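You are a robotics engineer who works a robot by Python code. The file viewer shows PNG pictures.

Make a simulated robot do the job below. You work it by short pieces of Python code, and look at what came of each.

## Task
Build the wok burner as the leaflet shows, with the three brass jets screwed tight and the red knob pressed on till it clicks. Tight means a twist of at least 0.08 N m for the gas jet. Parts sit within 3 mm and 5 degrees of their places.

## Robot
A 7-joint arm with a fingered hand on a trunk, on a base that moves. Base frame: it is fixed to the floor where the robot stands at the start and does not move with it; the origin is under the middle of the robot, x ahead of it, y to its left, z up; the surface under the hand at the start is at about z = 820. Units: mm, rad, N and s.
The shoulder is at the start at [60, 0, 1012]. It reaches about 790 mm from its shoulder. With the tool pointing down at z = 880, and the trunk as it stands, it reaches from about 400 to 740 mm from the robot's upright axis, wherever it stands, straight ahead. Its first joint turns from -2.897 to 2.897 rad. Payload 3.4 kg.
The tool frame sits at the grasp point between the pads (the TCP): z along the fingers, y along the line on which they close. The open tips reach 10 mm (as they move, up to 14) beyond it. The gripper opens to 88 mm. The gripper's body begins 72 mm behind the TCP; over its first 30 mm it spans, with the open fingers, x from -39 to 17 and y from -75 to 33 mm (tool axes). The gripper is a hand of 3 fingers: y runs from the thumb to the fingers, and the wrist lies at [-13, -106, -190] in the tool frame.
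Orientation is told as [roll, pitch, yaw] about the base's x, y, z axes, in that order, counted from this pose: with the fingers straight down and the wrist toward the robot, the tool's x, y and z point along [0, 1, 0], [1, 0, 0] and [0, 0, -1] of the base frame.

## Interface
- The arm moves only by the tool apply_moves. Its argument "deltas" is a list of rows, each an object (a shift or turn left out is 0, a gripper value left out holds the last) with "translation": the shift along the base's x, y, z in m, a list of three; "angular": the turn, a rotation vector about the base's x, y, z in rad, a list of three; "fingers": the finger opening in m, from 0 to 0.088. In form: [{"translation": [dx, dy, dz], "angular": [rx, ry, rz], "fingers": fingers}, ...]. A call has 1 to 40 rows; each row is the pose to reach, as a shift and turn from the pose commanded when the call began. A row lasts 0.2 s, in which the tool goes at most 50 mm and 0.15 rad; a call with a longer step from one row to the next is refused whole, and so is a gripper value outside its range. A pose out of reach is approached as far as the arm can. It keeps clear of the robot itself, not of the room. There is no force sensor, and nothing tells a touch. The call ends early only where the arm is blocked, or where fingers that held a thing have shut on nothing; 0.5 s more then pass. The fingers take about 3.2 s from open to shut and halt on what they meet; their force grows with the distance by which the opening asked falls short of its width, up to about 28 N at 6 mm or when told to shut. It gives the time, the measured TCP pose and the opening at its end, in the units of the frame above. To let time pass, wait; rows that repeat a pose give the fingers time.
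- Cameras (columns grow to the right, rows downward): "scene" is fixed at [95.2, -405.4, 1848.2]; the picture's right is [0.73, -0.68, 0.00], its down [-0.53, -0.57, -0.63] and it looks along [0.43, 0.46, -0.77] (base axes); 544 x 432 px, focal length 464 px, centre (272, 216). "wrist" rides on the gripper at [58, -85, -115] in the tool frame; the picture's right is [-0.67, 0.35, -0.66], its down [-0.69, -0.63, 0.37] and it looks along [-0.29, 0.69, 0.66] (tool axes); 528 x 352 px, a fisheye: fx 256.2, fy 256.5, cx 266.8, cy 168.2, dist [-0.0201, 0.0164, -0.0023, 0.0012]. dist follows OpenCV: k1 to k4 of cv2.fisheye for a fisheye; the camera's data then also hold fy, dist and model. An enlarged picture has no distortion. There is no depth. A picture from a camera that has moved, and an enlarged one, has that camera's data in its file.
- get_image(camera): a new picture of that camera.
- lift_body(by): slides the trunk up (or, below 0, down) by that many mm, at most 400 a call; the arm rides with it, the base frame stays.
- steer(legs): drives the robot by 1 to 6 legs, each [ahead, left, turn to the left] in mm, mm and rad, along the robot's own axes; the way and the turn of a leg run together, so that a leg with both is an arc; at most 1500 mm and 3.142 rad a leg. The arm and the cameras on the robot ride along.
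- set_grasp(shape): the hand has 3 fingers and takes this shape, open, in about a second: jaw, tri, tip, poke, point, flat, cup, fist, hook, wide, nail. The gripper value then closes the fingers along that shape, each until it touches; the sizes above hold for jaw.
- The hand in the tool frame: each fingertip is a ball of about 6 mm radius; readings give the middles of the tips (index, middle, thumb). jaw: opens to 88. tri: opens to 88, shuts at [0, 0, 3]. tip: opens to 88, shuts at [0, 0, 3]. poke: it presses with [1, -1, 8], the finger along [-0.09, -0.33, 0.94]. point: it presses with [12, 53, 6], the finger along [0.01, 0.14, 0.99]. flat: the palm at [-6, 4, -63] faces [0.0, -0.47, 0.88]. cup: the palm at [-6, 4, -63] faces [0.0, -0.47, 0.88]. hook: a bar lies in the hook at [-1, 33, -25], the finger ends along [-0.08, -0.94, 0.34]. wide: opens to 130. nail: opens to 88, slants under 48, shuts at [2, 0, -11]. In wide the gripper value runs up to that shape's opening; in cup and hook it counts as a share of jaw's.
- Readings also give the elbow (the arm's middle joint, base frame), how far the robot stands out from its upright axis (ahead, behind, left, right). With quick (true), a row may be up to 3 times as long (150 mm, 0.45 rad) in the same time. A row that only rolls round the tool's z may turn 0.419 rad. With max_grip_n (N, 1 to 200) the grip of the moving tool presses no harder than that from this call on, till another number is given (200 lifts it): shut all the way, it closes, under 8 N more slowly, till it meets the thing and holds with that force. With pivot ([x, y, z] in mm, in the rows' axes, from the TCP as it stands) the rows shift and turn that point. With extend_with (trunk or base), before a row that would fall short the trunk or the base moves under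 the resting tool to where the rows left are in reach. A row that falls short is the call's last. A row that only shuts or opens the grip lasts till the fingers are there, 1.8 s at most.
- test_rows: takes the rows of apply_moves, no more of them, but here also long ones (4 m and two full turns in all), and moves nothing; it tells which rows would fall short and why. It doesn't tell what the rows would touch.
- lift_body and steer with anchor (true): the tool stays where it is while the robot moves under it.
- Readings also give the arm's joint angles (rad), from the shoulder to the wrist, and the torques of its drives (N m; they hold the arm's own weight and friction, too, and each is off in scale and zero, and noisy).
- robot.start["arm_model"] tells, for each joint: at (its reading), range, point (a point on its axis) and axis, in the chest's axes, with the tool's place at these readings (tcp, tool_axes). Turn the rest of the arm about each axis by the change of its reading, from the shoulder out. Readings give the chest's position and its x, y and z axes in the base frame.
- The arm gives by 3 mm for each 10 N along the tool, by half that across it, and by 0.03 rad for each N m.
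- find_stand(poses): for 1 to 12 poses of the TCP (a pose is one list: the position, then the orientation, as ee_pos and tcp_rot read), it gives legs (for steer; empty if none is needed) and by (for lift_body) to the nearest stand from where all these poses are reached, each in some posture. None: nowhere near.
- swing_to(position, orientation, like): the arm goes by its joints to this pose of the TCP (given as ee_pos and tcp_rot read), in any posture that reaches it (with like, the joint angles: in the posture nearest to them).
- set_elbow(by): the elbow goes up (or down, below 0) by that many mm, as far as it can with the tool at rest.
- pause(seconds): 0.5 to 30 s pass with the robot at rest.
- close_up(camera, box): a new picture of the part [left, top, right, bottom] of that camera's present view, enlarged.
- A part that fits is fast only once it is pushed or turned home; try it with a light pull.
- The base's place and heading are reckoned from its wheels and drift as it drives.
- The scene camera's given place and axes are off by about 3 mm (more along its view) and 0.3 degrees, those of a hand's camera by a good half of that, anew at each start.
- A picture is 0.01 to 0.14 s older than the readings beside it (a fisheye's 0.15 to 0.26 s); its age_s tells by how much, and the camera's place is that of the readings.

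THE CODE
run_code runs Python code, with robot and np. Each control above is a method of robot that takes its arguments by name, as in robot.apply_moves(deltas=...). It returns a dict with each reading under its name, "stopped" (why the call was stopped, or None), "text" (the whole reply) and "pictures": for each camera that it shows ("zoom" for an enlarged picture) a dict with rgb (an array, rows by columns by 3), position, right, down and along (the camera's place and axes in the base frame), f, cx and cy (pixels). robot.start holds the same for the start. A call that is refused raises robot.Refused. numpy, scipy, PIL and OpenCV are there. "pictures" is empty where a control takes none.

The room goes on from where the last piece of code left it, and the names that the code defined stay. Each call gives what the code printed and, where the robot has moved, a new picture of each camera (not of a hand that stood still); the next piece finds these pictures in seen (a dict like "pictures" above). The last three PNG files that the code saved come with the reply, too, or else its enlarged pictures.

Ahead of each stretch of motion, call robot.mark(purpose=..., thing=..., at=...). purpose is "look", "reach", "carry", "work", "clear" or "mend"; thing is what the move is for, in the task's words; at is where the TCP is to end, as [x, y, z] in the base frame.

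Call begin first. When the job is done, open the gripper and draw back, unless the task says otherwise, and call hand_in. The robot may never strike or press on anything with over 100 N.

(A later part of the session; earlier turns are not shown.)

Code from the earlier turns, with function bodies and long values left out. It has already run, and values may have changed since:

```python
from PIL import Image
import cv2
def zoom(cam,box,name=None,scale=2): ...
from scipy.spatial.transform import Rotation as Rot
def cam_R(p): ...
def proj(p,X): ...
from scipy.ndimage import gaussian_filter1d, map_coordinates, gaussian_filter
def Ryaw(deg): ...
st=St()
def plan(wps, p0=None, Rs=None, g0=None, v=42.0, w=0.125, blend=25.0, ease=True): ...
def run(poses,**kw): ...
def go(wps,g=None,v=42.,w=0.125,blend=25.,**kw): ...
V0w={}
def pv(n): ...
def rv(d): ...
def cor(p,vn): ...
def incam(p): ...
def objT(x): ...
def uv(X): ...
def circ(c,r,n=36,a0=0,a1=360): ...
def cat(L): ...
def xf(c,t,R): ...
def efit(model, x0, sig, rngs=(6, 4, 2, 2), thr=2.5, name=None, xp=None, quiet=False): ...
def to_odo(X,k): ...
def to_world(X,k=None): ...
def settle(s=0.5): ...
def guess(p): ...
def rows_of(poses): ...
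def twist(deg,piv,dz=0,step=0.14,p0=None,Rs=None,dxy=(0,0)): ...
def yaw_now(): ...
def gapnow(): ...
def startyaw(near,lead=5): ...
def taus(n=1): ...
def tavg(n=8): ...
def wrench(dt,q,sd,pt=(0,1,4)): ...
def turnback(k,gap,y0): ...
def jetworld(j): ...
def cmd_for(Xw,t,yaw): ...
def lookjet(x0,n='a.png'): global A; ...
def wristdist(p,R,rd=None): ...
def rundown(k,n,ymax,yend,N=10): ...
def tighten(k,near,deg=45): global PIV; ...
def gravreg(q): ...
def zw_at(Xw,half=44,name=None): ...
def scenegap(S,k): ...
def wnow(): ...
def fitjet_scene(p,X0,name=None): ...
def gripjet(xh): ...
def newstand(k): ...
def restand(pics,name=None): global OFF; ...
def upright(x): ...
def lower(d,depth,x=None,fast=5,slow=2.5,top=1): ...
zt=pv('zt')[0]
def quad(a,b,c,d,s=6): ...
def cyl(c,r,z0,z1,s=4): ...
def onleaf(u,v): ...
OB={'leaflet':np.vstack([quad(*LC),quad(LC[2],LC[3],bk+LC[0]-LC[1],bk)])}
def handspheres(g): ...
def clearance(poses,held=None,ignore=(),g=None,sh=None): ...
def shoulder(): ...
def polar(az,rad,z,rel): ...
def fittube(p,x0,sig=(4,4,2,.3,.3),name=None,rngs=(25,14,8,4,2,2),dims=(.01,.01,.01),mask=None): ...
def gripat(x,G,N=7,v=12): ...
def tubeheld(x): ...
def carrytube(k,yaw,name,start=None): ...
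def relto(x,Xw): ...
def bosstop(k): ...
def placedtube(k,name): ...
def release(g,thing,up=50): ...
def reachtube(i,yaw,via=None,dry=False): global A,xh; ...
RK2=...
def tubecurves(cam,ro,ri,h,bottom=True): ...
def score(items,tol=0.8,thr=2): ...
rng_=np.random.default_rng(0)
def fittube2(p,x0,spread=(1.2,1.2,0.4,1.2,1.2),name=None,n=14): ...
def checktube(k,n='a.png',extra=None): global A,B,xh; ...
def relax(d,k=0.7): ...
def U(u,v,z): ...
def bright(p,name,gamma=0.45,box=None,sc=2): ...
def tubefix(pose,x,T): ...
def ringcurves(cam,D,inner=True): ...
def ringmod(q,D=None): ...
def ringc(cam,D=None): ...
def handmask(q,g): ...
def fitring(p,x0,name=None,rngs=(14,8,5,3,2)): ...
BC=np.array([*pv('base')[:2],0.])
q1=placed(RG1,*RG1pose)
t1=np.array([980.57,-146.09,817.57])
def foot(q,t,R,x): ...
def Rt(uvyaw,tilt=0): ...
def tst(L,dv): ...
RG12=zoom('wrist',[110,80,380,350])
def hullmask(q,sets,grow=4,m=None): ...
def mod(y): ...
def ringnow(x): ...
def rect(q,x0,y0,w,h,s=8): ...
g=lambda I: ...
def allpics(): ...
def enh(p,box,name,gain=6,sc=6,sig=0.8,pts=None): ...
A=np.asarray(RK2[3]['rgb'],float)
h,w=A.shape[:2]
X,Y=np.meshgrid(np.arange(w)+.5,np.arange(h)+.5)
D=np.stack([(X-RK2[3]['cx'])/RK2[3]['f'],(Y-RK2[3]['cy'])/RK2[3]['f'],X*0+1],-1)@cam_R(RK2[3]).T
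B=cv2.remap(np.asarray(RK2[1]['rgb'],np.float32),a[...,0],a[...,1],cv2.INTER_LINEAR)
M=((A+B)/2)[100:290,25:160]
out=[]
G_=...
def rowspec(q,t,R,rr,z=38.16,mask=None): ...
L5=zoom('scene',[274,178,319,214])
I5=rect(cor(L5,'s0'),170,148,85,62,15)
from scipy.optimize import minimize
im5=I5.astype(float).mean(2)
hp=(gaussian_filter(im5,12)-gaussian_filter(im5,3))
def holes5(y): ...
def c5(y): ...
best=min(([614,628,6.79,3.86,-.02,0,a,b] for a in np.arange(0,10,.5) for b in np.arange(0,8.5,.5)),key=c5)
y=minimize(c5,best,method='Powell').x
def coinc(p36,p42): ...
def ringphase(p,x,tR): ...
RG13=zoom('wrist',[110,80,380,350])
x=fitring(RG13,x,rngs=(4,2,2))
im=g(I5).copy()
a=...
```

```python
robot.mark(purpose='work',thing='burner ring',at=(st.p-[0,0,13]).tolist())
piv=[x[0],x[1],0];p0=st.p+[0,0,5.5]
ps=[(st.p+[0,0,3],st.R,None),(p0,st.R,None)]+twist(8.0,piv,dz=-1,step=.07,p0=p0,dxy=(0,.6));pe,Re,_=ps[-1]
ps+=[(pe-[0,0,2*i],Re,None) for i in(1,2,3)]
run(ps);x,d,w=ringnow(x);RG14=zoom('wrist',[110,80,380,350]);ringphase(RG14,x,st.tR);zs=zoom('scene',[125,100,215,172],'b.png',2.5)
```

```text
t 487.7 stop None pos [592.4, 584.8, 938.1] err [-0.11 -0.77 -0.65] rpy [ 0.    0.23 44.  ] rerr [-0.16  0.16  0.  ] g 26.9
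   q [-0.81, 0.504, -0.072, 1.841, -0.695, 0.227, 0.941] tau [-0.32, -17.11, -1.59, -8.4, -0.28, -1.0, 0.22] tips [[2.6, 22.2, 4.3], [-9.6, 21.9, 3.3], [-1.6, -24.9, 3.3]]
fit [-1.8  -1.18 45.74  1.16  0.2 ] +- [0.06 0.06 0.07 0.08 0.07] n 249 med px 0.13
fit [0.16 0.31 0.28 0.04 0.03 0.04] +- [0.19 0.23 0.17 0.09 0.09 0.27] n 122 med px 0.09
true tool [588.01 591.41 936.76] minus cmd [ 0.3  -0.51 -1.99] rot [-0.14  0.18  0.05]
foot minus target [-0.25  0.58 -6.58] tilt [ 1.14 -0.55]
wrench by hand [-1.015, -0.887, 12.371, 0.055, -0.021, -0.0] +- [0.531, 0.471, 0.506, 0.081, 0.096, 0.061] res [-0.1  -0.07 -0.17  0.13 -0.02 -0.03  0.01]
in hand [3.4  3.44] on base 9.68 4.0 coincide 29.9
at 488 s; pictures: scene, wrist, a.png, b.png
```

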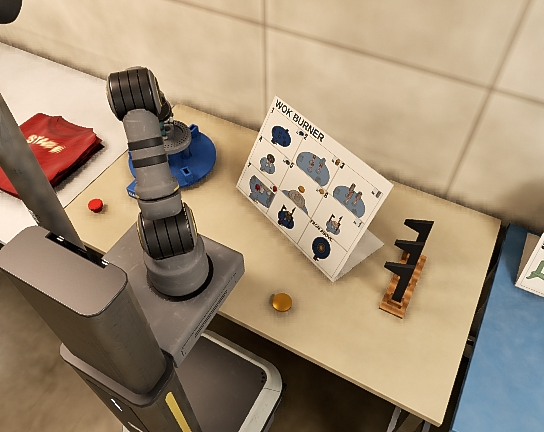

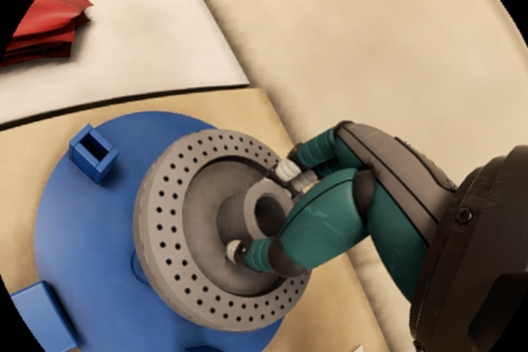

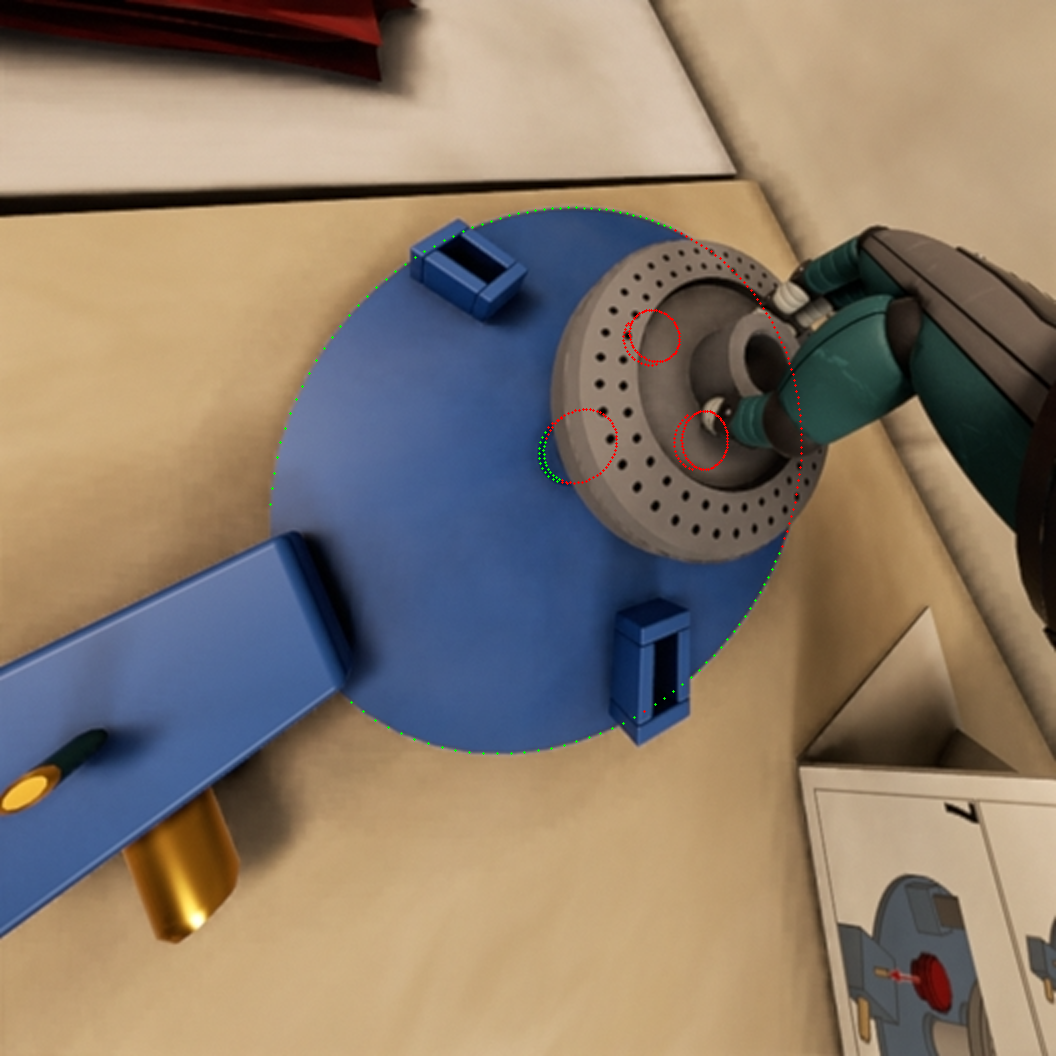

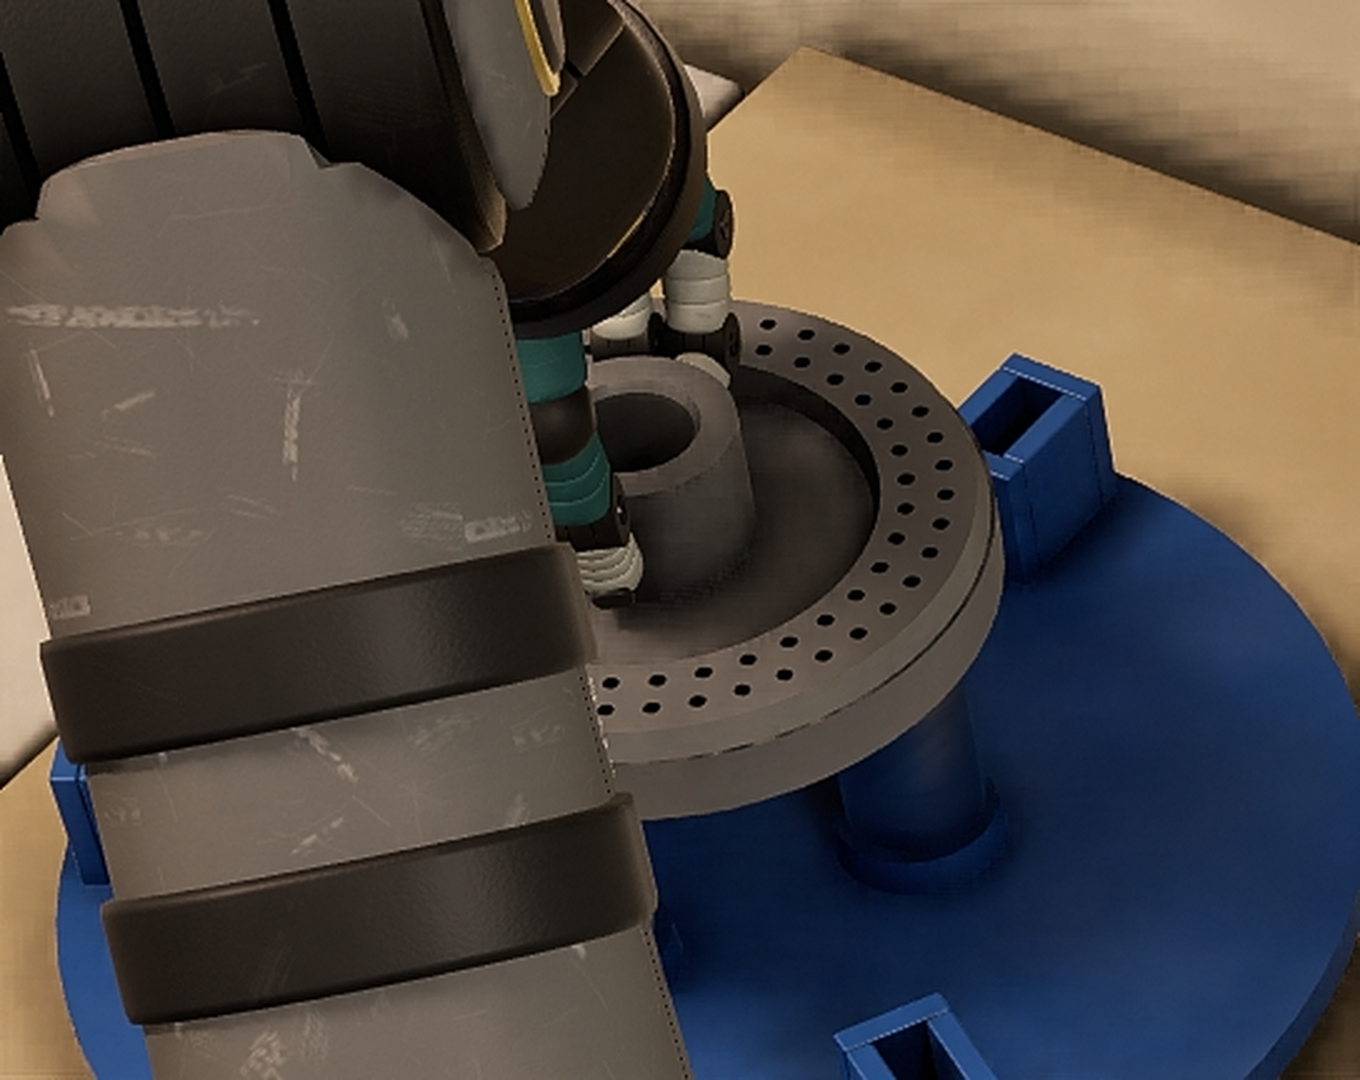

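```python
e,Rn=upright([*x[:5],0]);Rm=Rot.from_rotvec(.7*Rot.from_matrix(Rn@st.R.T).as_rotvec()).as_matrix()@st.R
run(plan([(st.p+.7*e+[0,-.2,-4],Rm,None),(st.p+.7*e+[0,-.3,-14.5],None,None)],v=2.5,blend=1,ease=False))
x,d,w=ringnow(x);RG14=zoom('wrist',[110,80,380,350]);ringphase(RG14,x,st.tR)
```

```text
t 489.6 stop None pos [592.0, 585.2, 932.0] err [ 0.12 -0.39  7.78] rpy [-0.74 -0.46 44.  ] rerr [ 0.18 -0.06  0.  ] g 27.0
   q [-0.88, 0.529, -0.14, 1.845, -0.733, 0.202, 1.0] tau [-0.73, -9.2, -1.09, -3.21, -0.08, 0.13, 0.12] tips [[2.6, 22.2, 4.3], [-9.6, 21.9, 3.3], [-1.6, -24.9, 3.3]]
fit [-1.78 -1.28 44.55  1.01  0.48] +- [0.06 0.05 0.06 0.08 0.07] n 248 med px 0.15
fit [-0.27 -0.48  1.87  0.02  0.03  0.01] +- [0.18 0.22 0.16 0.08 0.09 0.28] n 117 med px 0.1
true tool [587.03 591.17 929.13] minus cmd [-0.05 -0.76  4.9 ] rot [ 0.   -0.02  0.04]
foot minus target [ -0.54   0.1  -13.  ] tilt [ 0.23 -0.  ]
wrench by hand [-0.522, 0.758, -3.758, -0.071, -0.037, 0.002] +- [0.542, 0.474, 0.522, 0.08, 0.097, 0.06] res [-0.35  0.06 -0.25 -0.05 -0.02  0.02  0.01]
in hand [3.22 3.27] on base 9.49 3.82 coincide 29.8
at 490 s; pictures: scene, wrist, a.png
```

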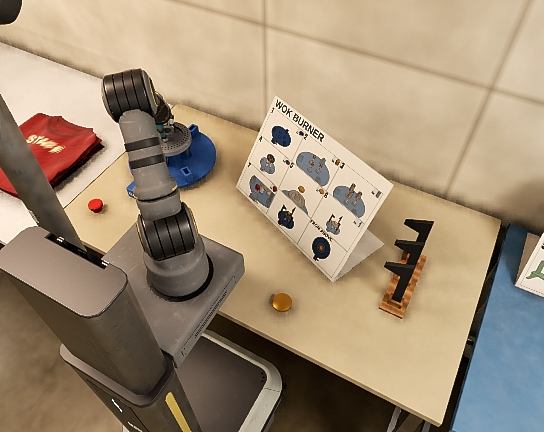

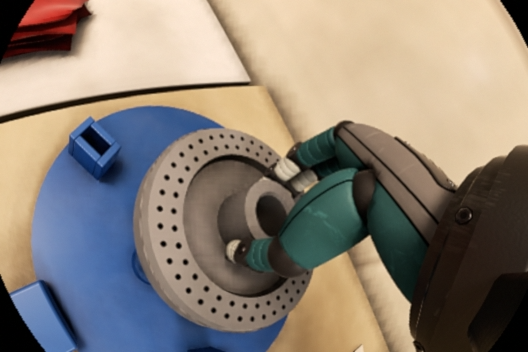

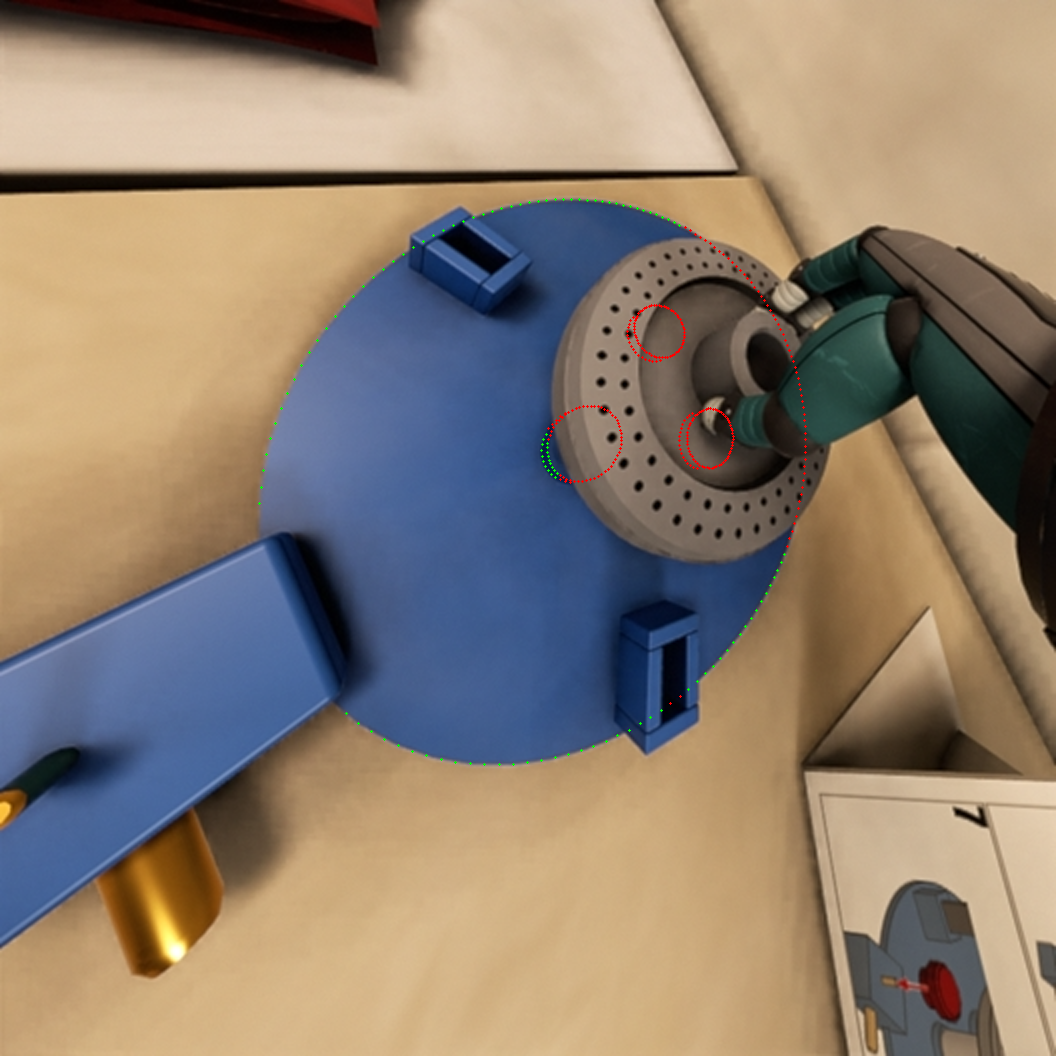

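```python
RINGF=BC+[0,0,897.6]+d;print(RINGF)
zc=zoom('scene',[252,278,312,326],'b.png',2.5);qa=cor(zc,'s0');qb=cor(V0w['cap'],'w0')
def capc(cam,D):
    r,z0,z1=D[:3];a=np.degrees(np.arctan2(cam[1],cam[0]));return cat([circ([0,0,z1],r,40,a+100,a+260),circ([0,0,z0],r,40,a-80,a+80)])
def mod(y): 
    t=np.array([y[0],y[1],zt]);return [(q,*xf(capc(q['position']-t,y[2:]),t,np.eye(3))) for q in(qa,qb)]
y=efit(mod,[487,-15,24,13.5,21.5],[8,8,1,2,2],rngs=(25,14,8,4,2),name=['a.png','c.png']);print(uv([y[0],y[1],0]))
```

```text
[588.   588.71 884.6 ]
fit [487.22 -13.22  23.9   12.44  20.8 ] +- [0.07 0.07 0.04 0.21 0.23] n 157 med px 0.16
[ 458.14 -166.31    0.  ]
at 490 s; pictures: b.png, a.png, c.png
```

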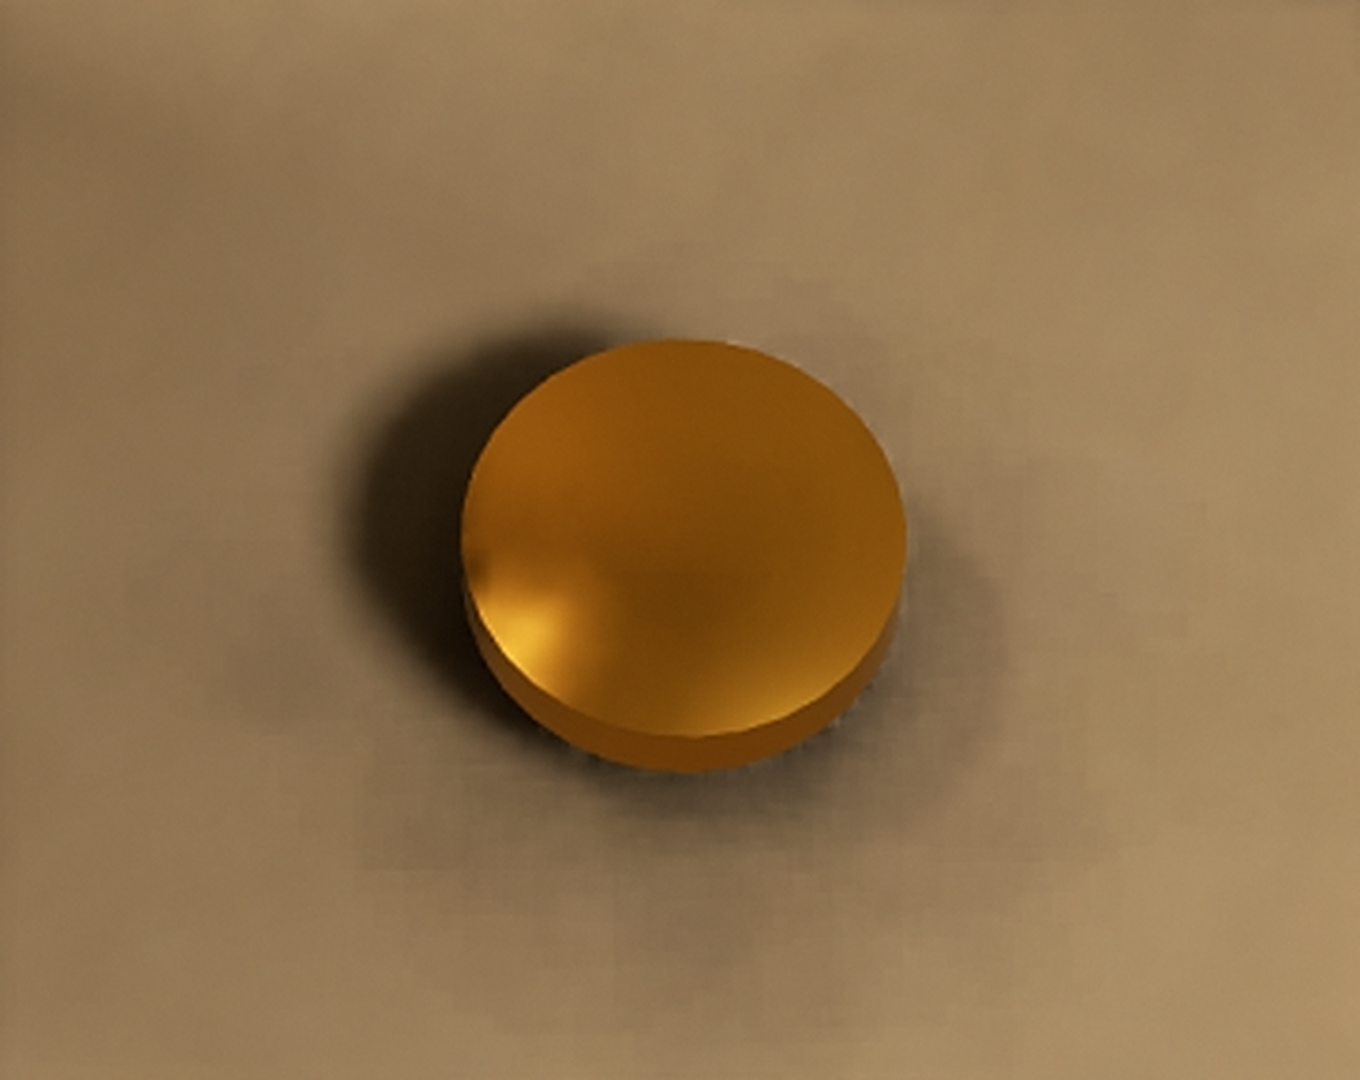

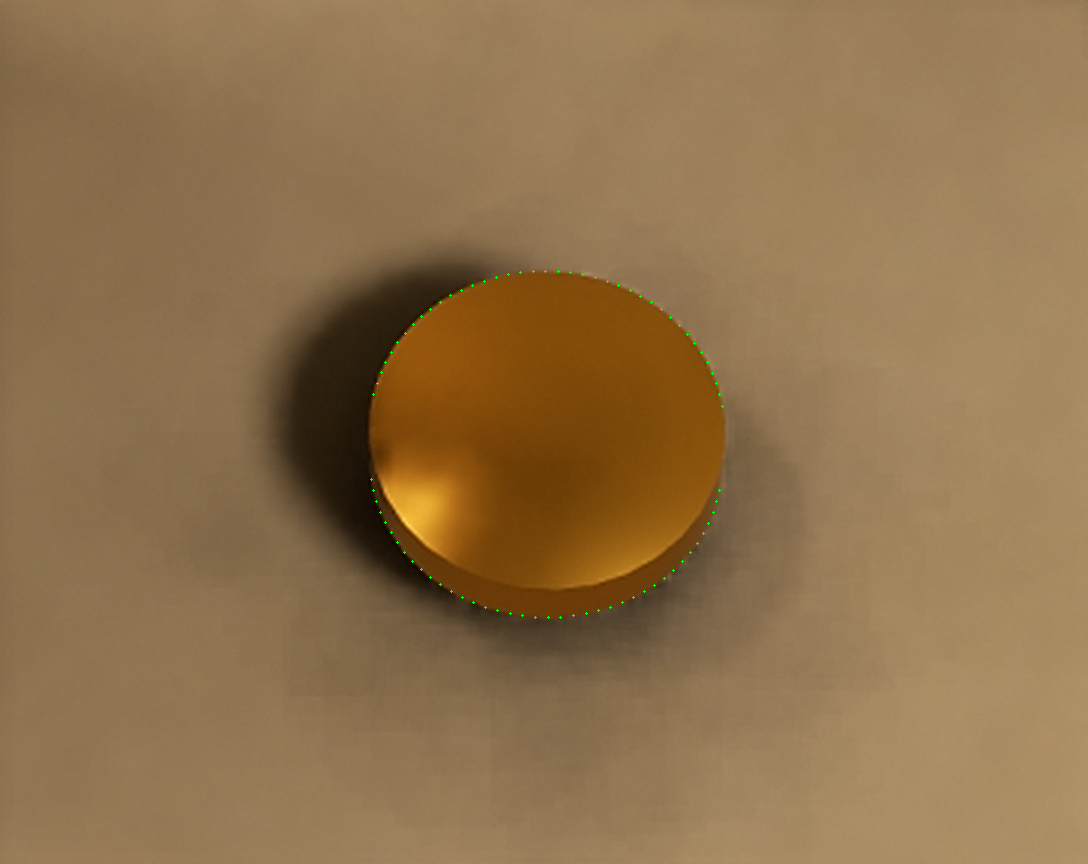

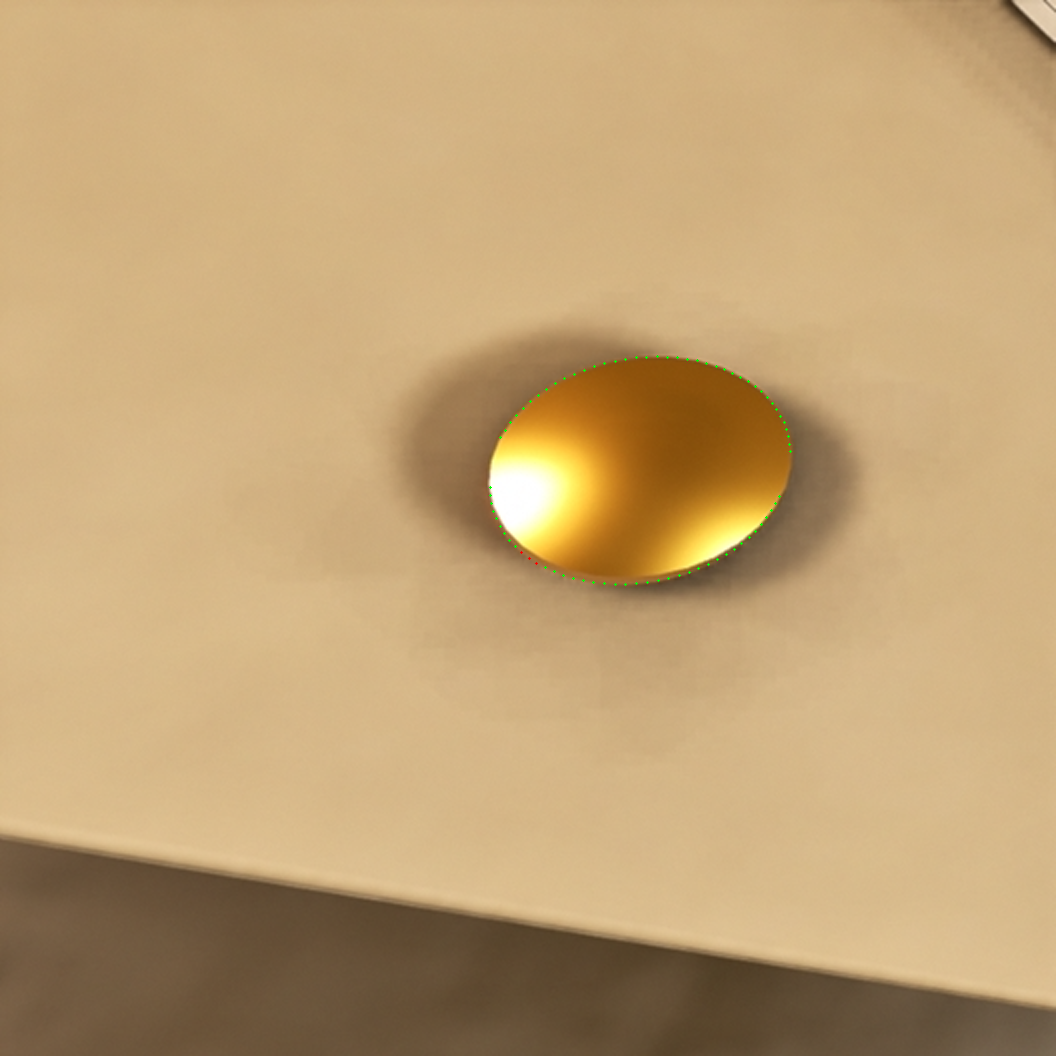

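```python
CAP=np.array([y[0],y[1],zt]);CD=np.array([23.95,12.5,20.7])
OB['ring']=np.vstack([cyl(RINGF,68,900,923),cyl(RINGF,21,923,944)])
p,R=cmd_for(CAP+[0,0,47],[-.5,0,0],46)
W=[(st.p+[0,0,70],Ryaw(44),58),(U(705,150,1020),Ryaw(46),None),(U(665,-40,1010),Ryaw(46),None),(U(560,-160,950),Ryaw(46),None),(p+[0,0,35],R,64),(p,R,64)]
ps=plan(W,p0=st.p+[0,0,5.5],g0=50,blend=30);clearance(ps);print(robot.test_rows(deltas=rows_of(ps))['text']);print(np.round([uv(to_world(p)) for p,_,_ in ps[:5]]))
```

```text
rows 22 wrist dist 259 402 {'leaflet': (63, 13, 5), 'burner': (64, 0, 10), 'tubeL': (36, 0, 0), 'tubeR': (47, 0, 5), 'tubeF': (36, 0, 10), 'ring': (4, 0, 10)}
every row is in reach
fingertips at the last pose, as now bent (base frame): [[497.0, 1.0, 864.0], [510.0, -10.0, 864.0], [471.0, -36.0, 864.0]]
[[ 744.  376.  943.]
 [ 743.  373.  967.]
 [ 740.  355.  991.]
 [ 734.  321. 1000.]
 [ 728.  281. 1005.]]
at 490 s; pictures: scene, wrist
```

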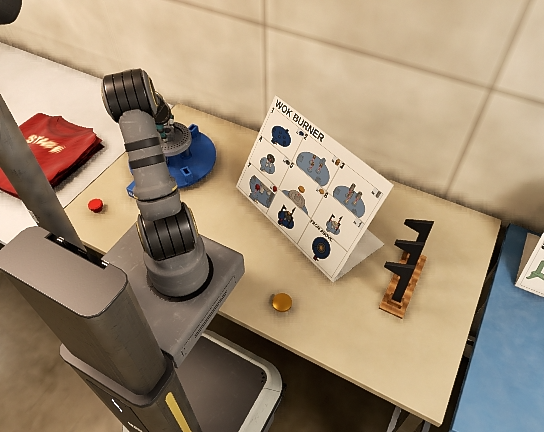

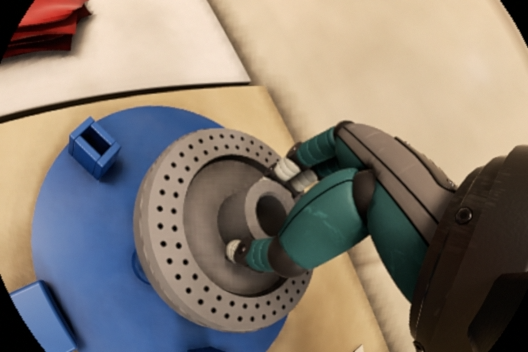

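```python
robot.mark(purpose='clear',thing='burner ring',at=(st.p+[0,0,70]).tolist())
r=run([(st.p+[0,0,5],st.R,None),(st.p+[0,0,5],st.R,53)])
if r['gripper_width']>48:
    robot.mark(purpose='reach',thing='brass cap',at=to_odo(CAP+[0,0,20],4).tolist())
    go(W,blend=30);settle()
    CP1=zoom('wrist',[160,140,320,300],'a.png');zs=zoom('scene',[128,108,218,180],'b.png',2.5)
```

```text
t 492.4 stop None pos [590.7, 584.5, 930.7] err [-1.18 -1.09  1.48] rpy [-0.97 -0.23 44.  ] rerr [-0.15 -0.05  0.  ] g 51.9
   q [-0.881, 0.529, -0.141, 1.848, -0.733, 0.202, 1.0] tau [-0.39, -11.27, -1.38, -4.6, -0.14, -0.23, 0.14] tips [[5.6, 31.8, 2.6], [-10.3, 33.5, 3.1], [-0.3, -33.9, 2.5]]
t 497.4 stop None pos [485.4, -19.4, 865.4] err [-1.18 -1.49 -1.64] rpy [ 0.06 -0.29 45.89] rerr [ 0.25 -0.16 -0.11] g 61.0
   q [0.728, 0.578, -0.81, 2.396, 1.152, 1.145, -2.96] tau [-0.48, -8.21, -2.62, -1.91, -0.05, 0.44, 0.16] tips [[5.4, 37.7, 2.5], [-9.1, 38.2, 3.3], [-0.4, -38.1, 2.7]]
at 498 s; pictures: scene, wrist, a.png, b.png
```

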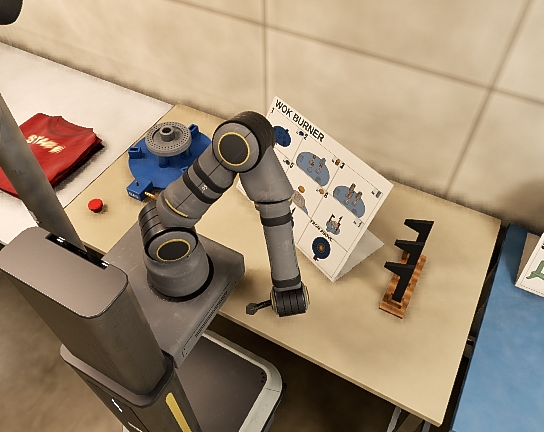

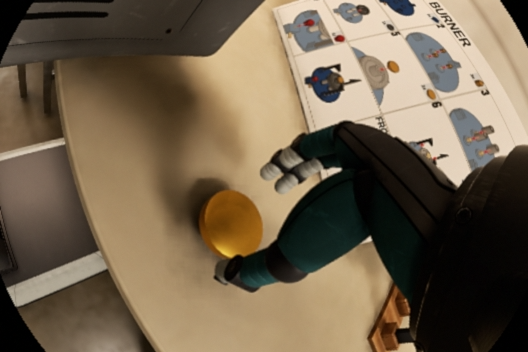

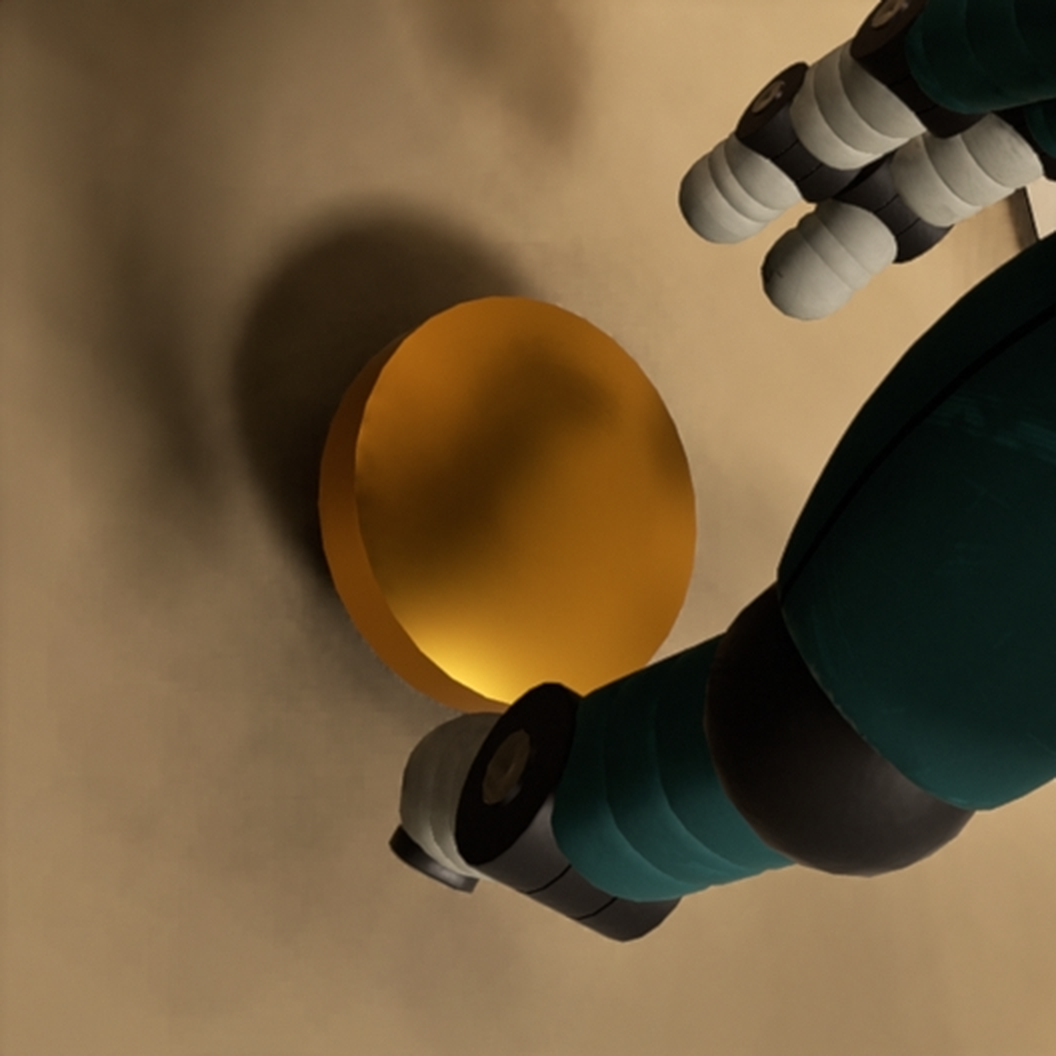

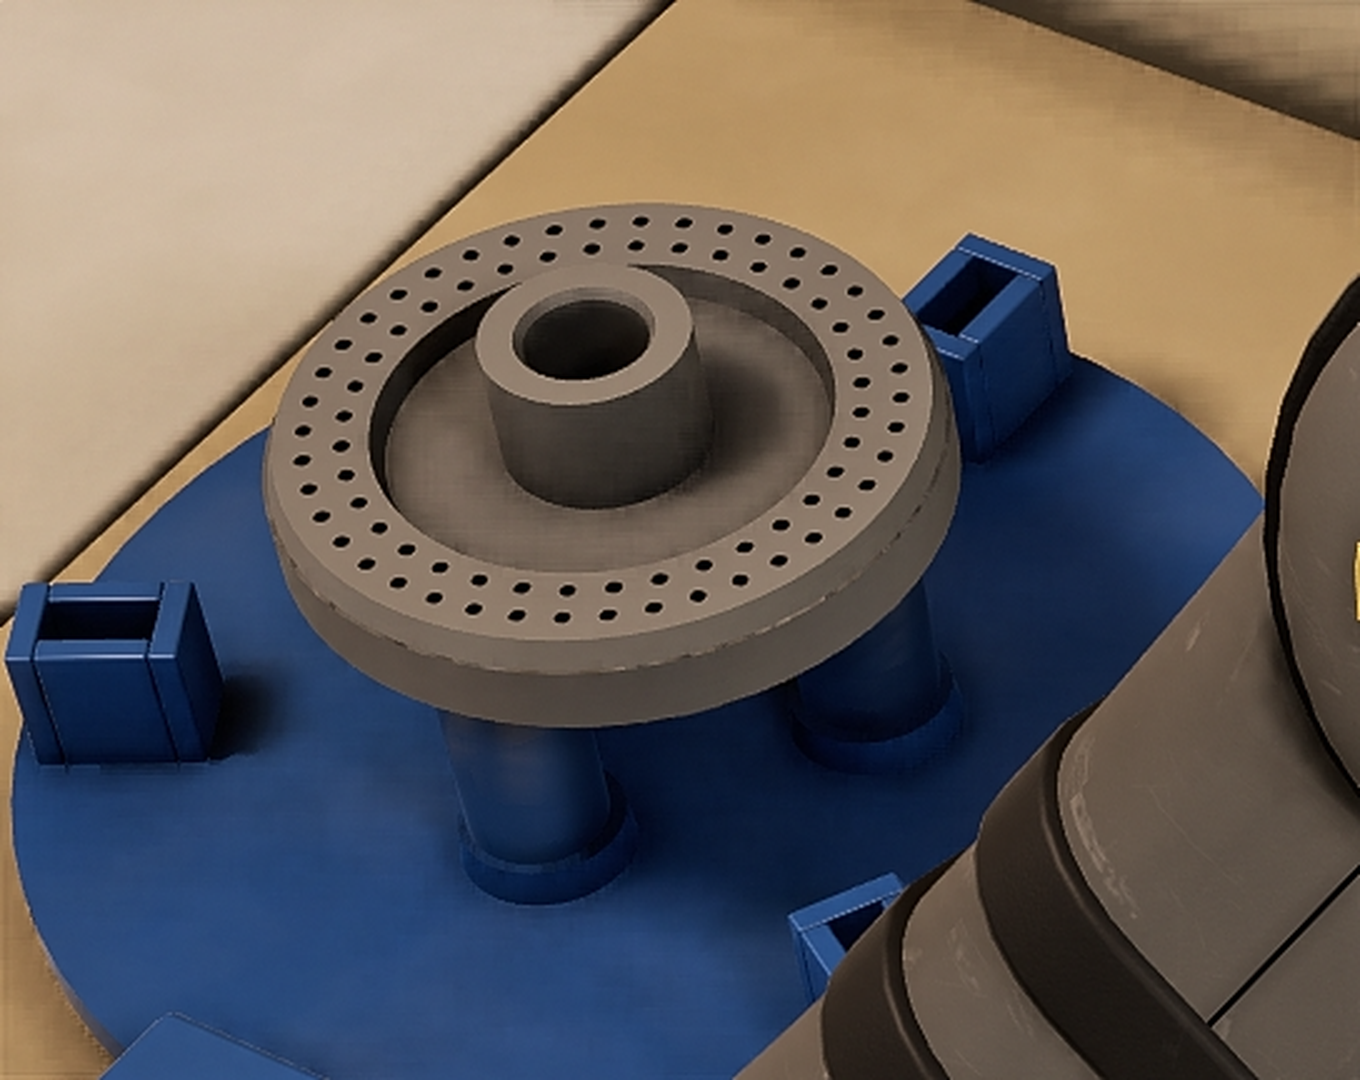

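```python
qs=cor(zs,'s0')
def mod(y):
    t=y[:3];R=rv([y[3],y[4],0]);return [(qs,*xf(ringc(R.T@(qs['position']-t)),t,R))]
xs=efit(mod,[*RINGF,0,0],(4,4,.1,1,1));print(xs[:3]-BC)
def capc2(cam,D):
    r,z0,z1=D[:3];a=np.degrees(np.arctan2(cam[1],cam[0]));return cat([circ([0,0,z1],r,80),circ([0,0,z0],r,30,a-70,a+70)])
def fitcap(p,x0,name=None,rngs=(16,10,5,3,2),sig=(3,3,2,2,2)):
    q=incam(p);q['mask']=handmask(q,st.last['gripper_width'])
    def mod(x):
        t,R=objT([*x[:5],0]);return [(q,*xf(capc2(R.T@(q['position']-t),CD),t,R))]
    return efit(mod,x0,sig,rngs=rngs,thr=1.5,name=name)
x=fitcap(CP1,[-.5,0,46,0,0],'a.png',sig=(3,3,2,.2,.2))
G=np.array([-.5,0,19.6]);d=st.R@(x[:3]-G);print(d,robot.test_rows(deltas=rows_of([(st.p+d,st.R,None)]))['text'])
RK5=[zoom('wrist',[350,270,440,350],'b.png')];RK5pose=guess(RK5[0])
```

```text
fit [587.91 587.87 884.65   0.17  -0.04] +- [0.08 0.12 0.1  0.05 0.06] n 367 med px 0.15
[ -0.63  -0.74 884.65]
fit [ 2.19 -3.31 37.85 -0.08 -0.21] +- [0.13 0.19 0.26 0.18 0.18] n 61 med px 0.5
[ -4.24  -0.51 -18.25] every row is in reach
fingertips at the last pose, as now bent (base frame): [[504.0, 11.0, 846.0], [516.0, 1.0, 846.0], [456.0, -46.0, 847.0]]
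at 498 s; pictures: scene, wrist, a.png, b.png
```

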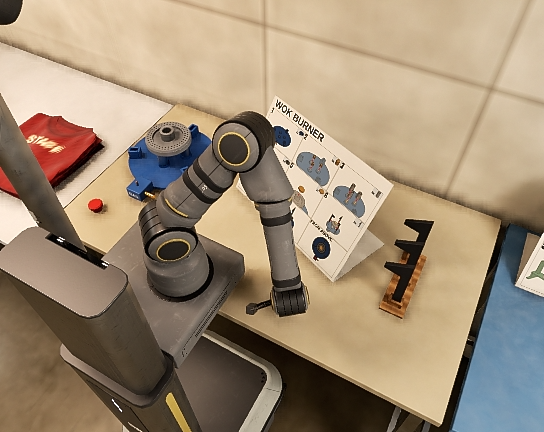

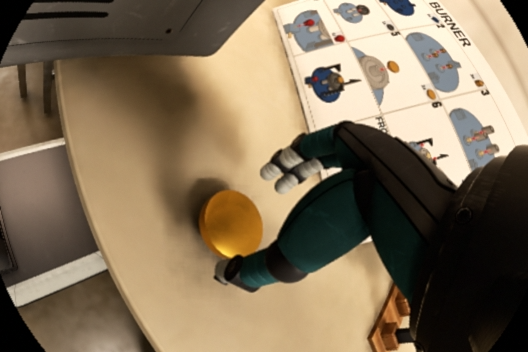

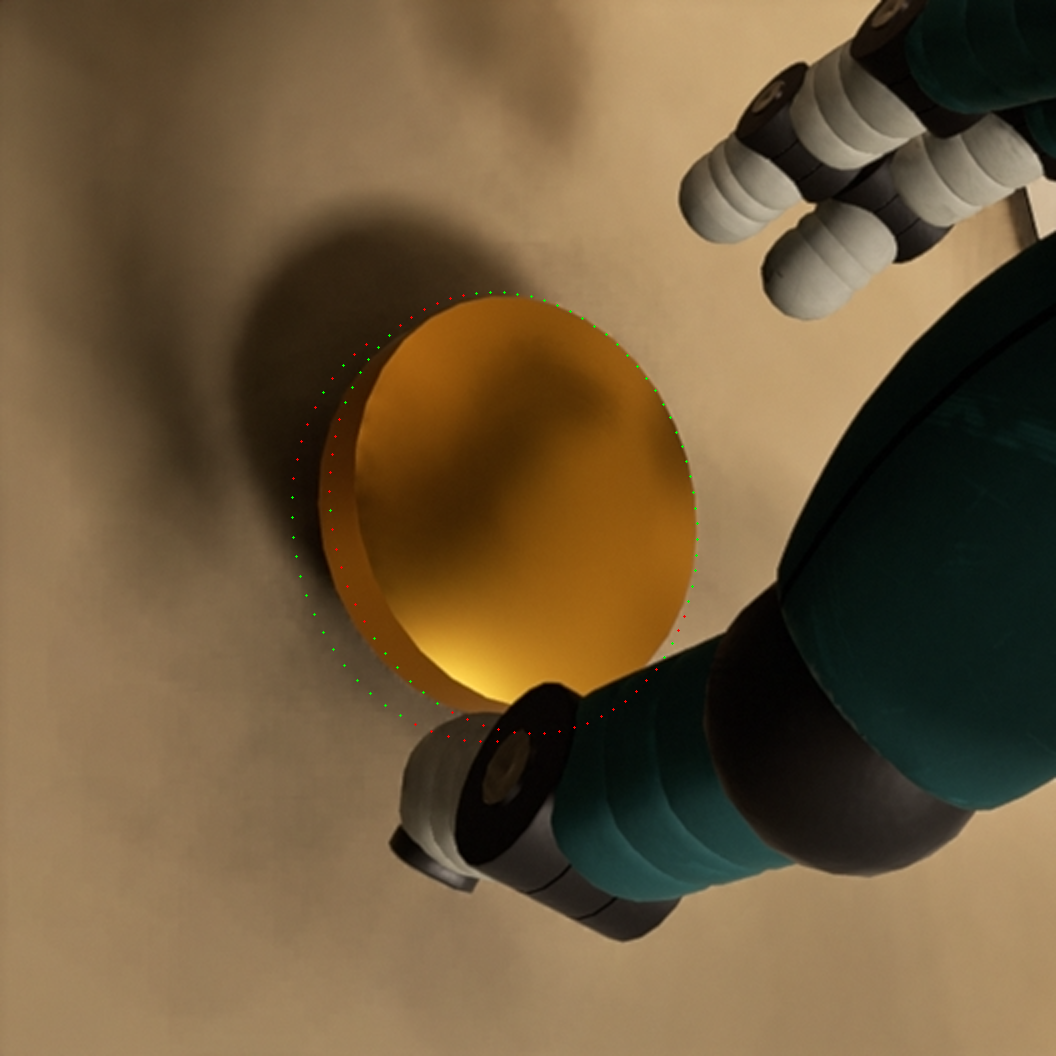

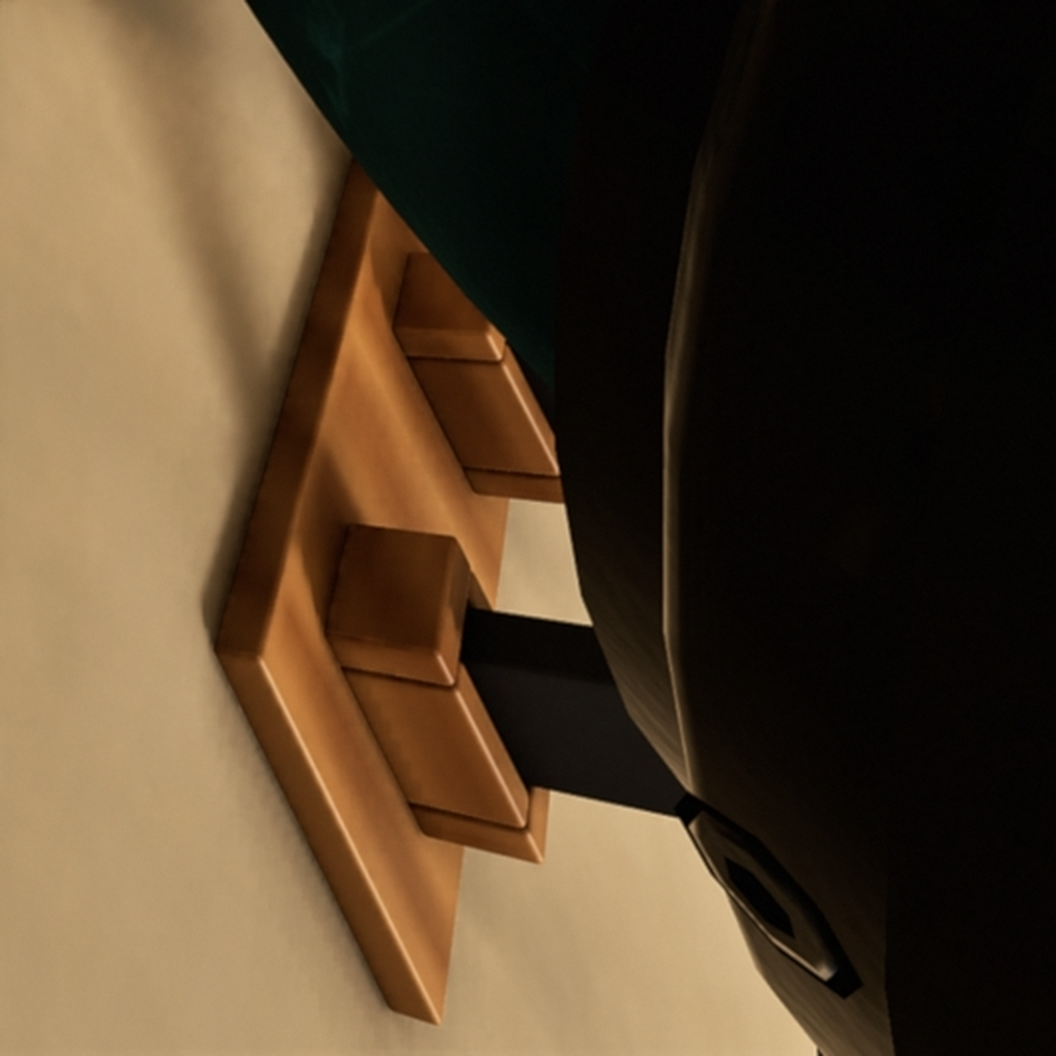

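```python
def multifit(mod,x0,spread,sig0,sig,name=None,n=16,rngs=(10,6,3),thr=1.5):
    C=[efit(mod,np.array(x0,float)+(i>0)*rng_.normal(size=len(x0))*spread,sig0,rngs=rngs,thr=thr,quiet=True) for i in range(n)]
    x=max(C,key=lambda x:score(mod(x),thr=thr));return efit(mod,x,sig,rngs=(3,2,2),thr=thr,name=name)
def fitcap(p,x0,name=None,tilt=.2):
    q=incam(p);q['mask']=handmask(q,st.last['fingertips'][0][1]-st.last['fingertips'][2][1]-13)
    def mod(x):
        t,R=objT([*x[:5],0]);return [(q,*xf(capc2(R.T@(q['position']-t),CD),t,R))]
    return multifit(mod,x0,(1.5,1.5,.4,tilt/2,tilt/2),(3,3,.1,tilt,tilt),(3,3,2,tilt,tilt),name)
x=fitcap(CP1,[-.5,1.5,45.5,0,0],'a.png')
```

```text
fit [-1.74  3.2  45.81 -0.13  0.06] +- [0.09 0.12 0.16 0.13 0.13] n 98 med px 0.14
at 498 s; pictures: a.png
```

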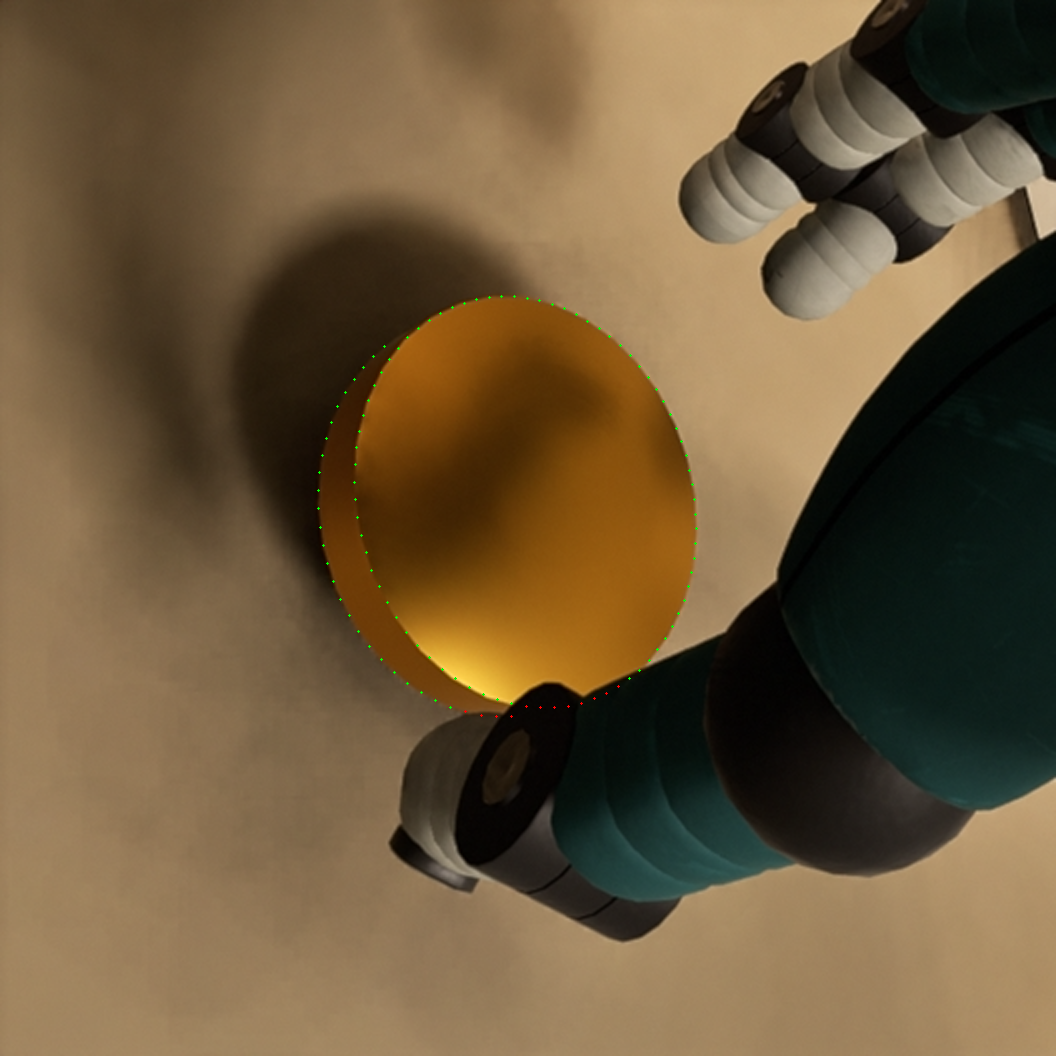

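```python
err=np.array(st.last['ee_pos'])-st.p
G=np.array([-.6,0,19.2]);d=st.R@(x[:3]-G)+.4*err;p=st.p+d
run(plan([(st.p+[d[0],d[1],d[2]*.4],None,61),(p,None,56)],v=10,blend=3));run([(p,st.R,0)],max_grip_n=7);settle()
CP2=zoom('wrist',[175,125,335,285]);x=fitcap(CP2,[*G,0,0],'a.png',tilt=2)
```

```text
t 500.0 stop None pos [488.7, -17.9, 839.8] err [-0.49 -0.98 -0.02] rpy [ 0.17 -0.29 45.89] rerr [ 0.33 -0.08 -0.11] g 55.1
   q [0.867, 0.634, -0.642, 2.37, 1.197, 1.07, -3.009] tau [0.06, -8.97, -2.3, -1.66, -0.01, 0.47, 0.07] tips [[4.8, 34.5, 3.5], [-9.6, 34.2, 3.5], [-0.7, -34.8, 2.1]]
t 501.5 stop None pos [488.7, -18.1, 839.7] err [-0.49 -1.18 -0.12] rpy [ 0.06 -0.29 45.89] rerr [ 0.25 -0.16 -0.11] g 42.4
   q [0.867, 0.634, -0.642, 2.37, 1.197, 1.07, -3.009] tau [-0.26, -8.69, -2.16, -1.73, -0.04, 0.56, 0.13] tips [[5.3, 26.2, 2.7], [-10.0, 25.4, 3.0], [0.6, -28.7, 2.2]]
fit [-0.23 -0.09 20.23 -0.23  0.16] +- [0.15 0.35 0.34 0.21 0.31] n 56 med px 0.13
at 502 s; pictures: scene, wrist, a.png
```

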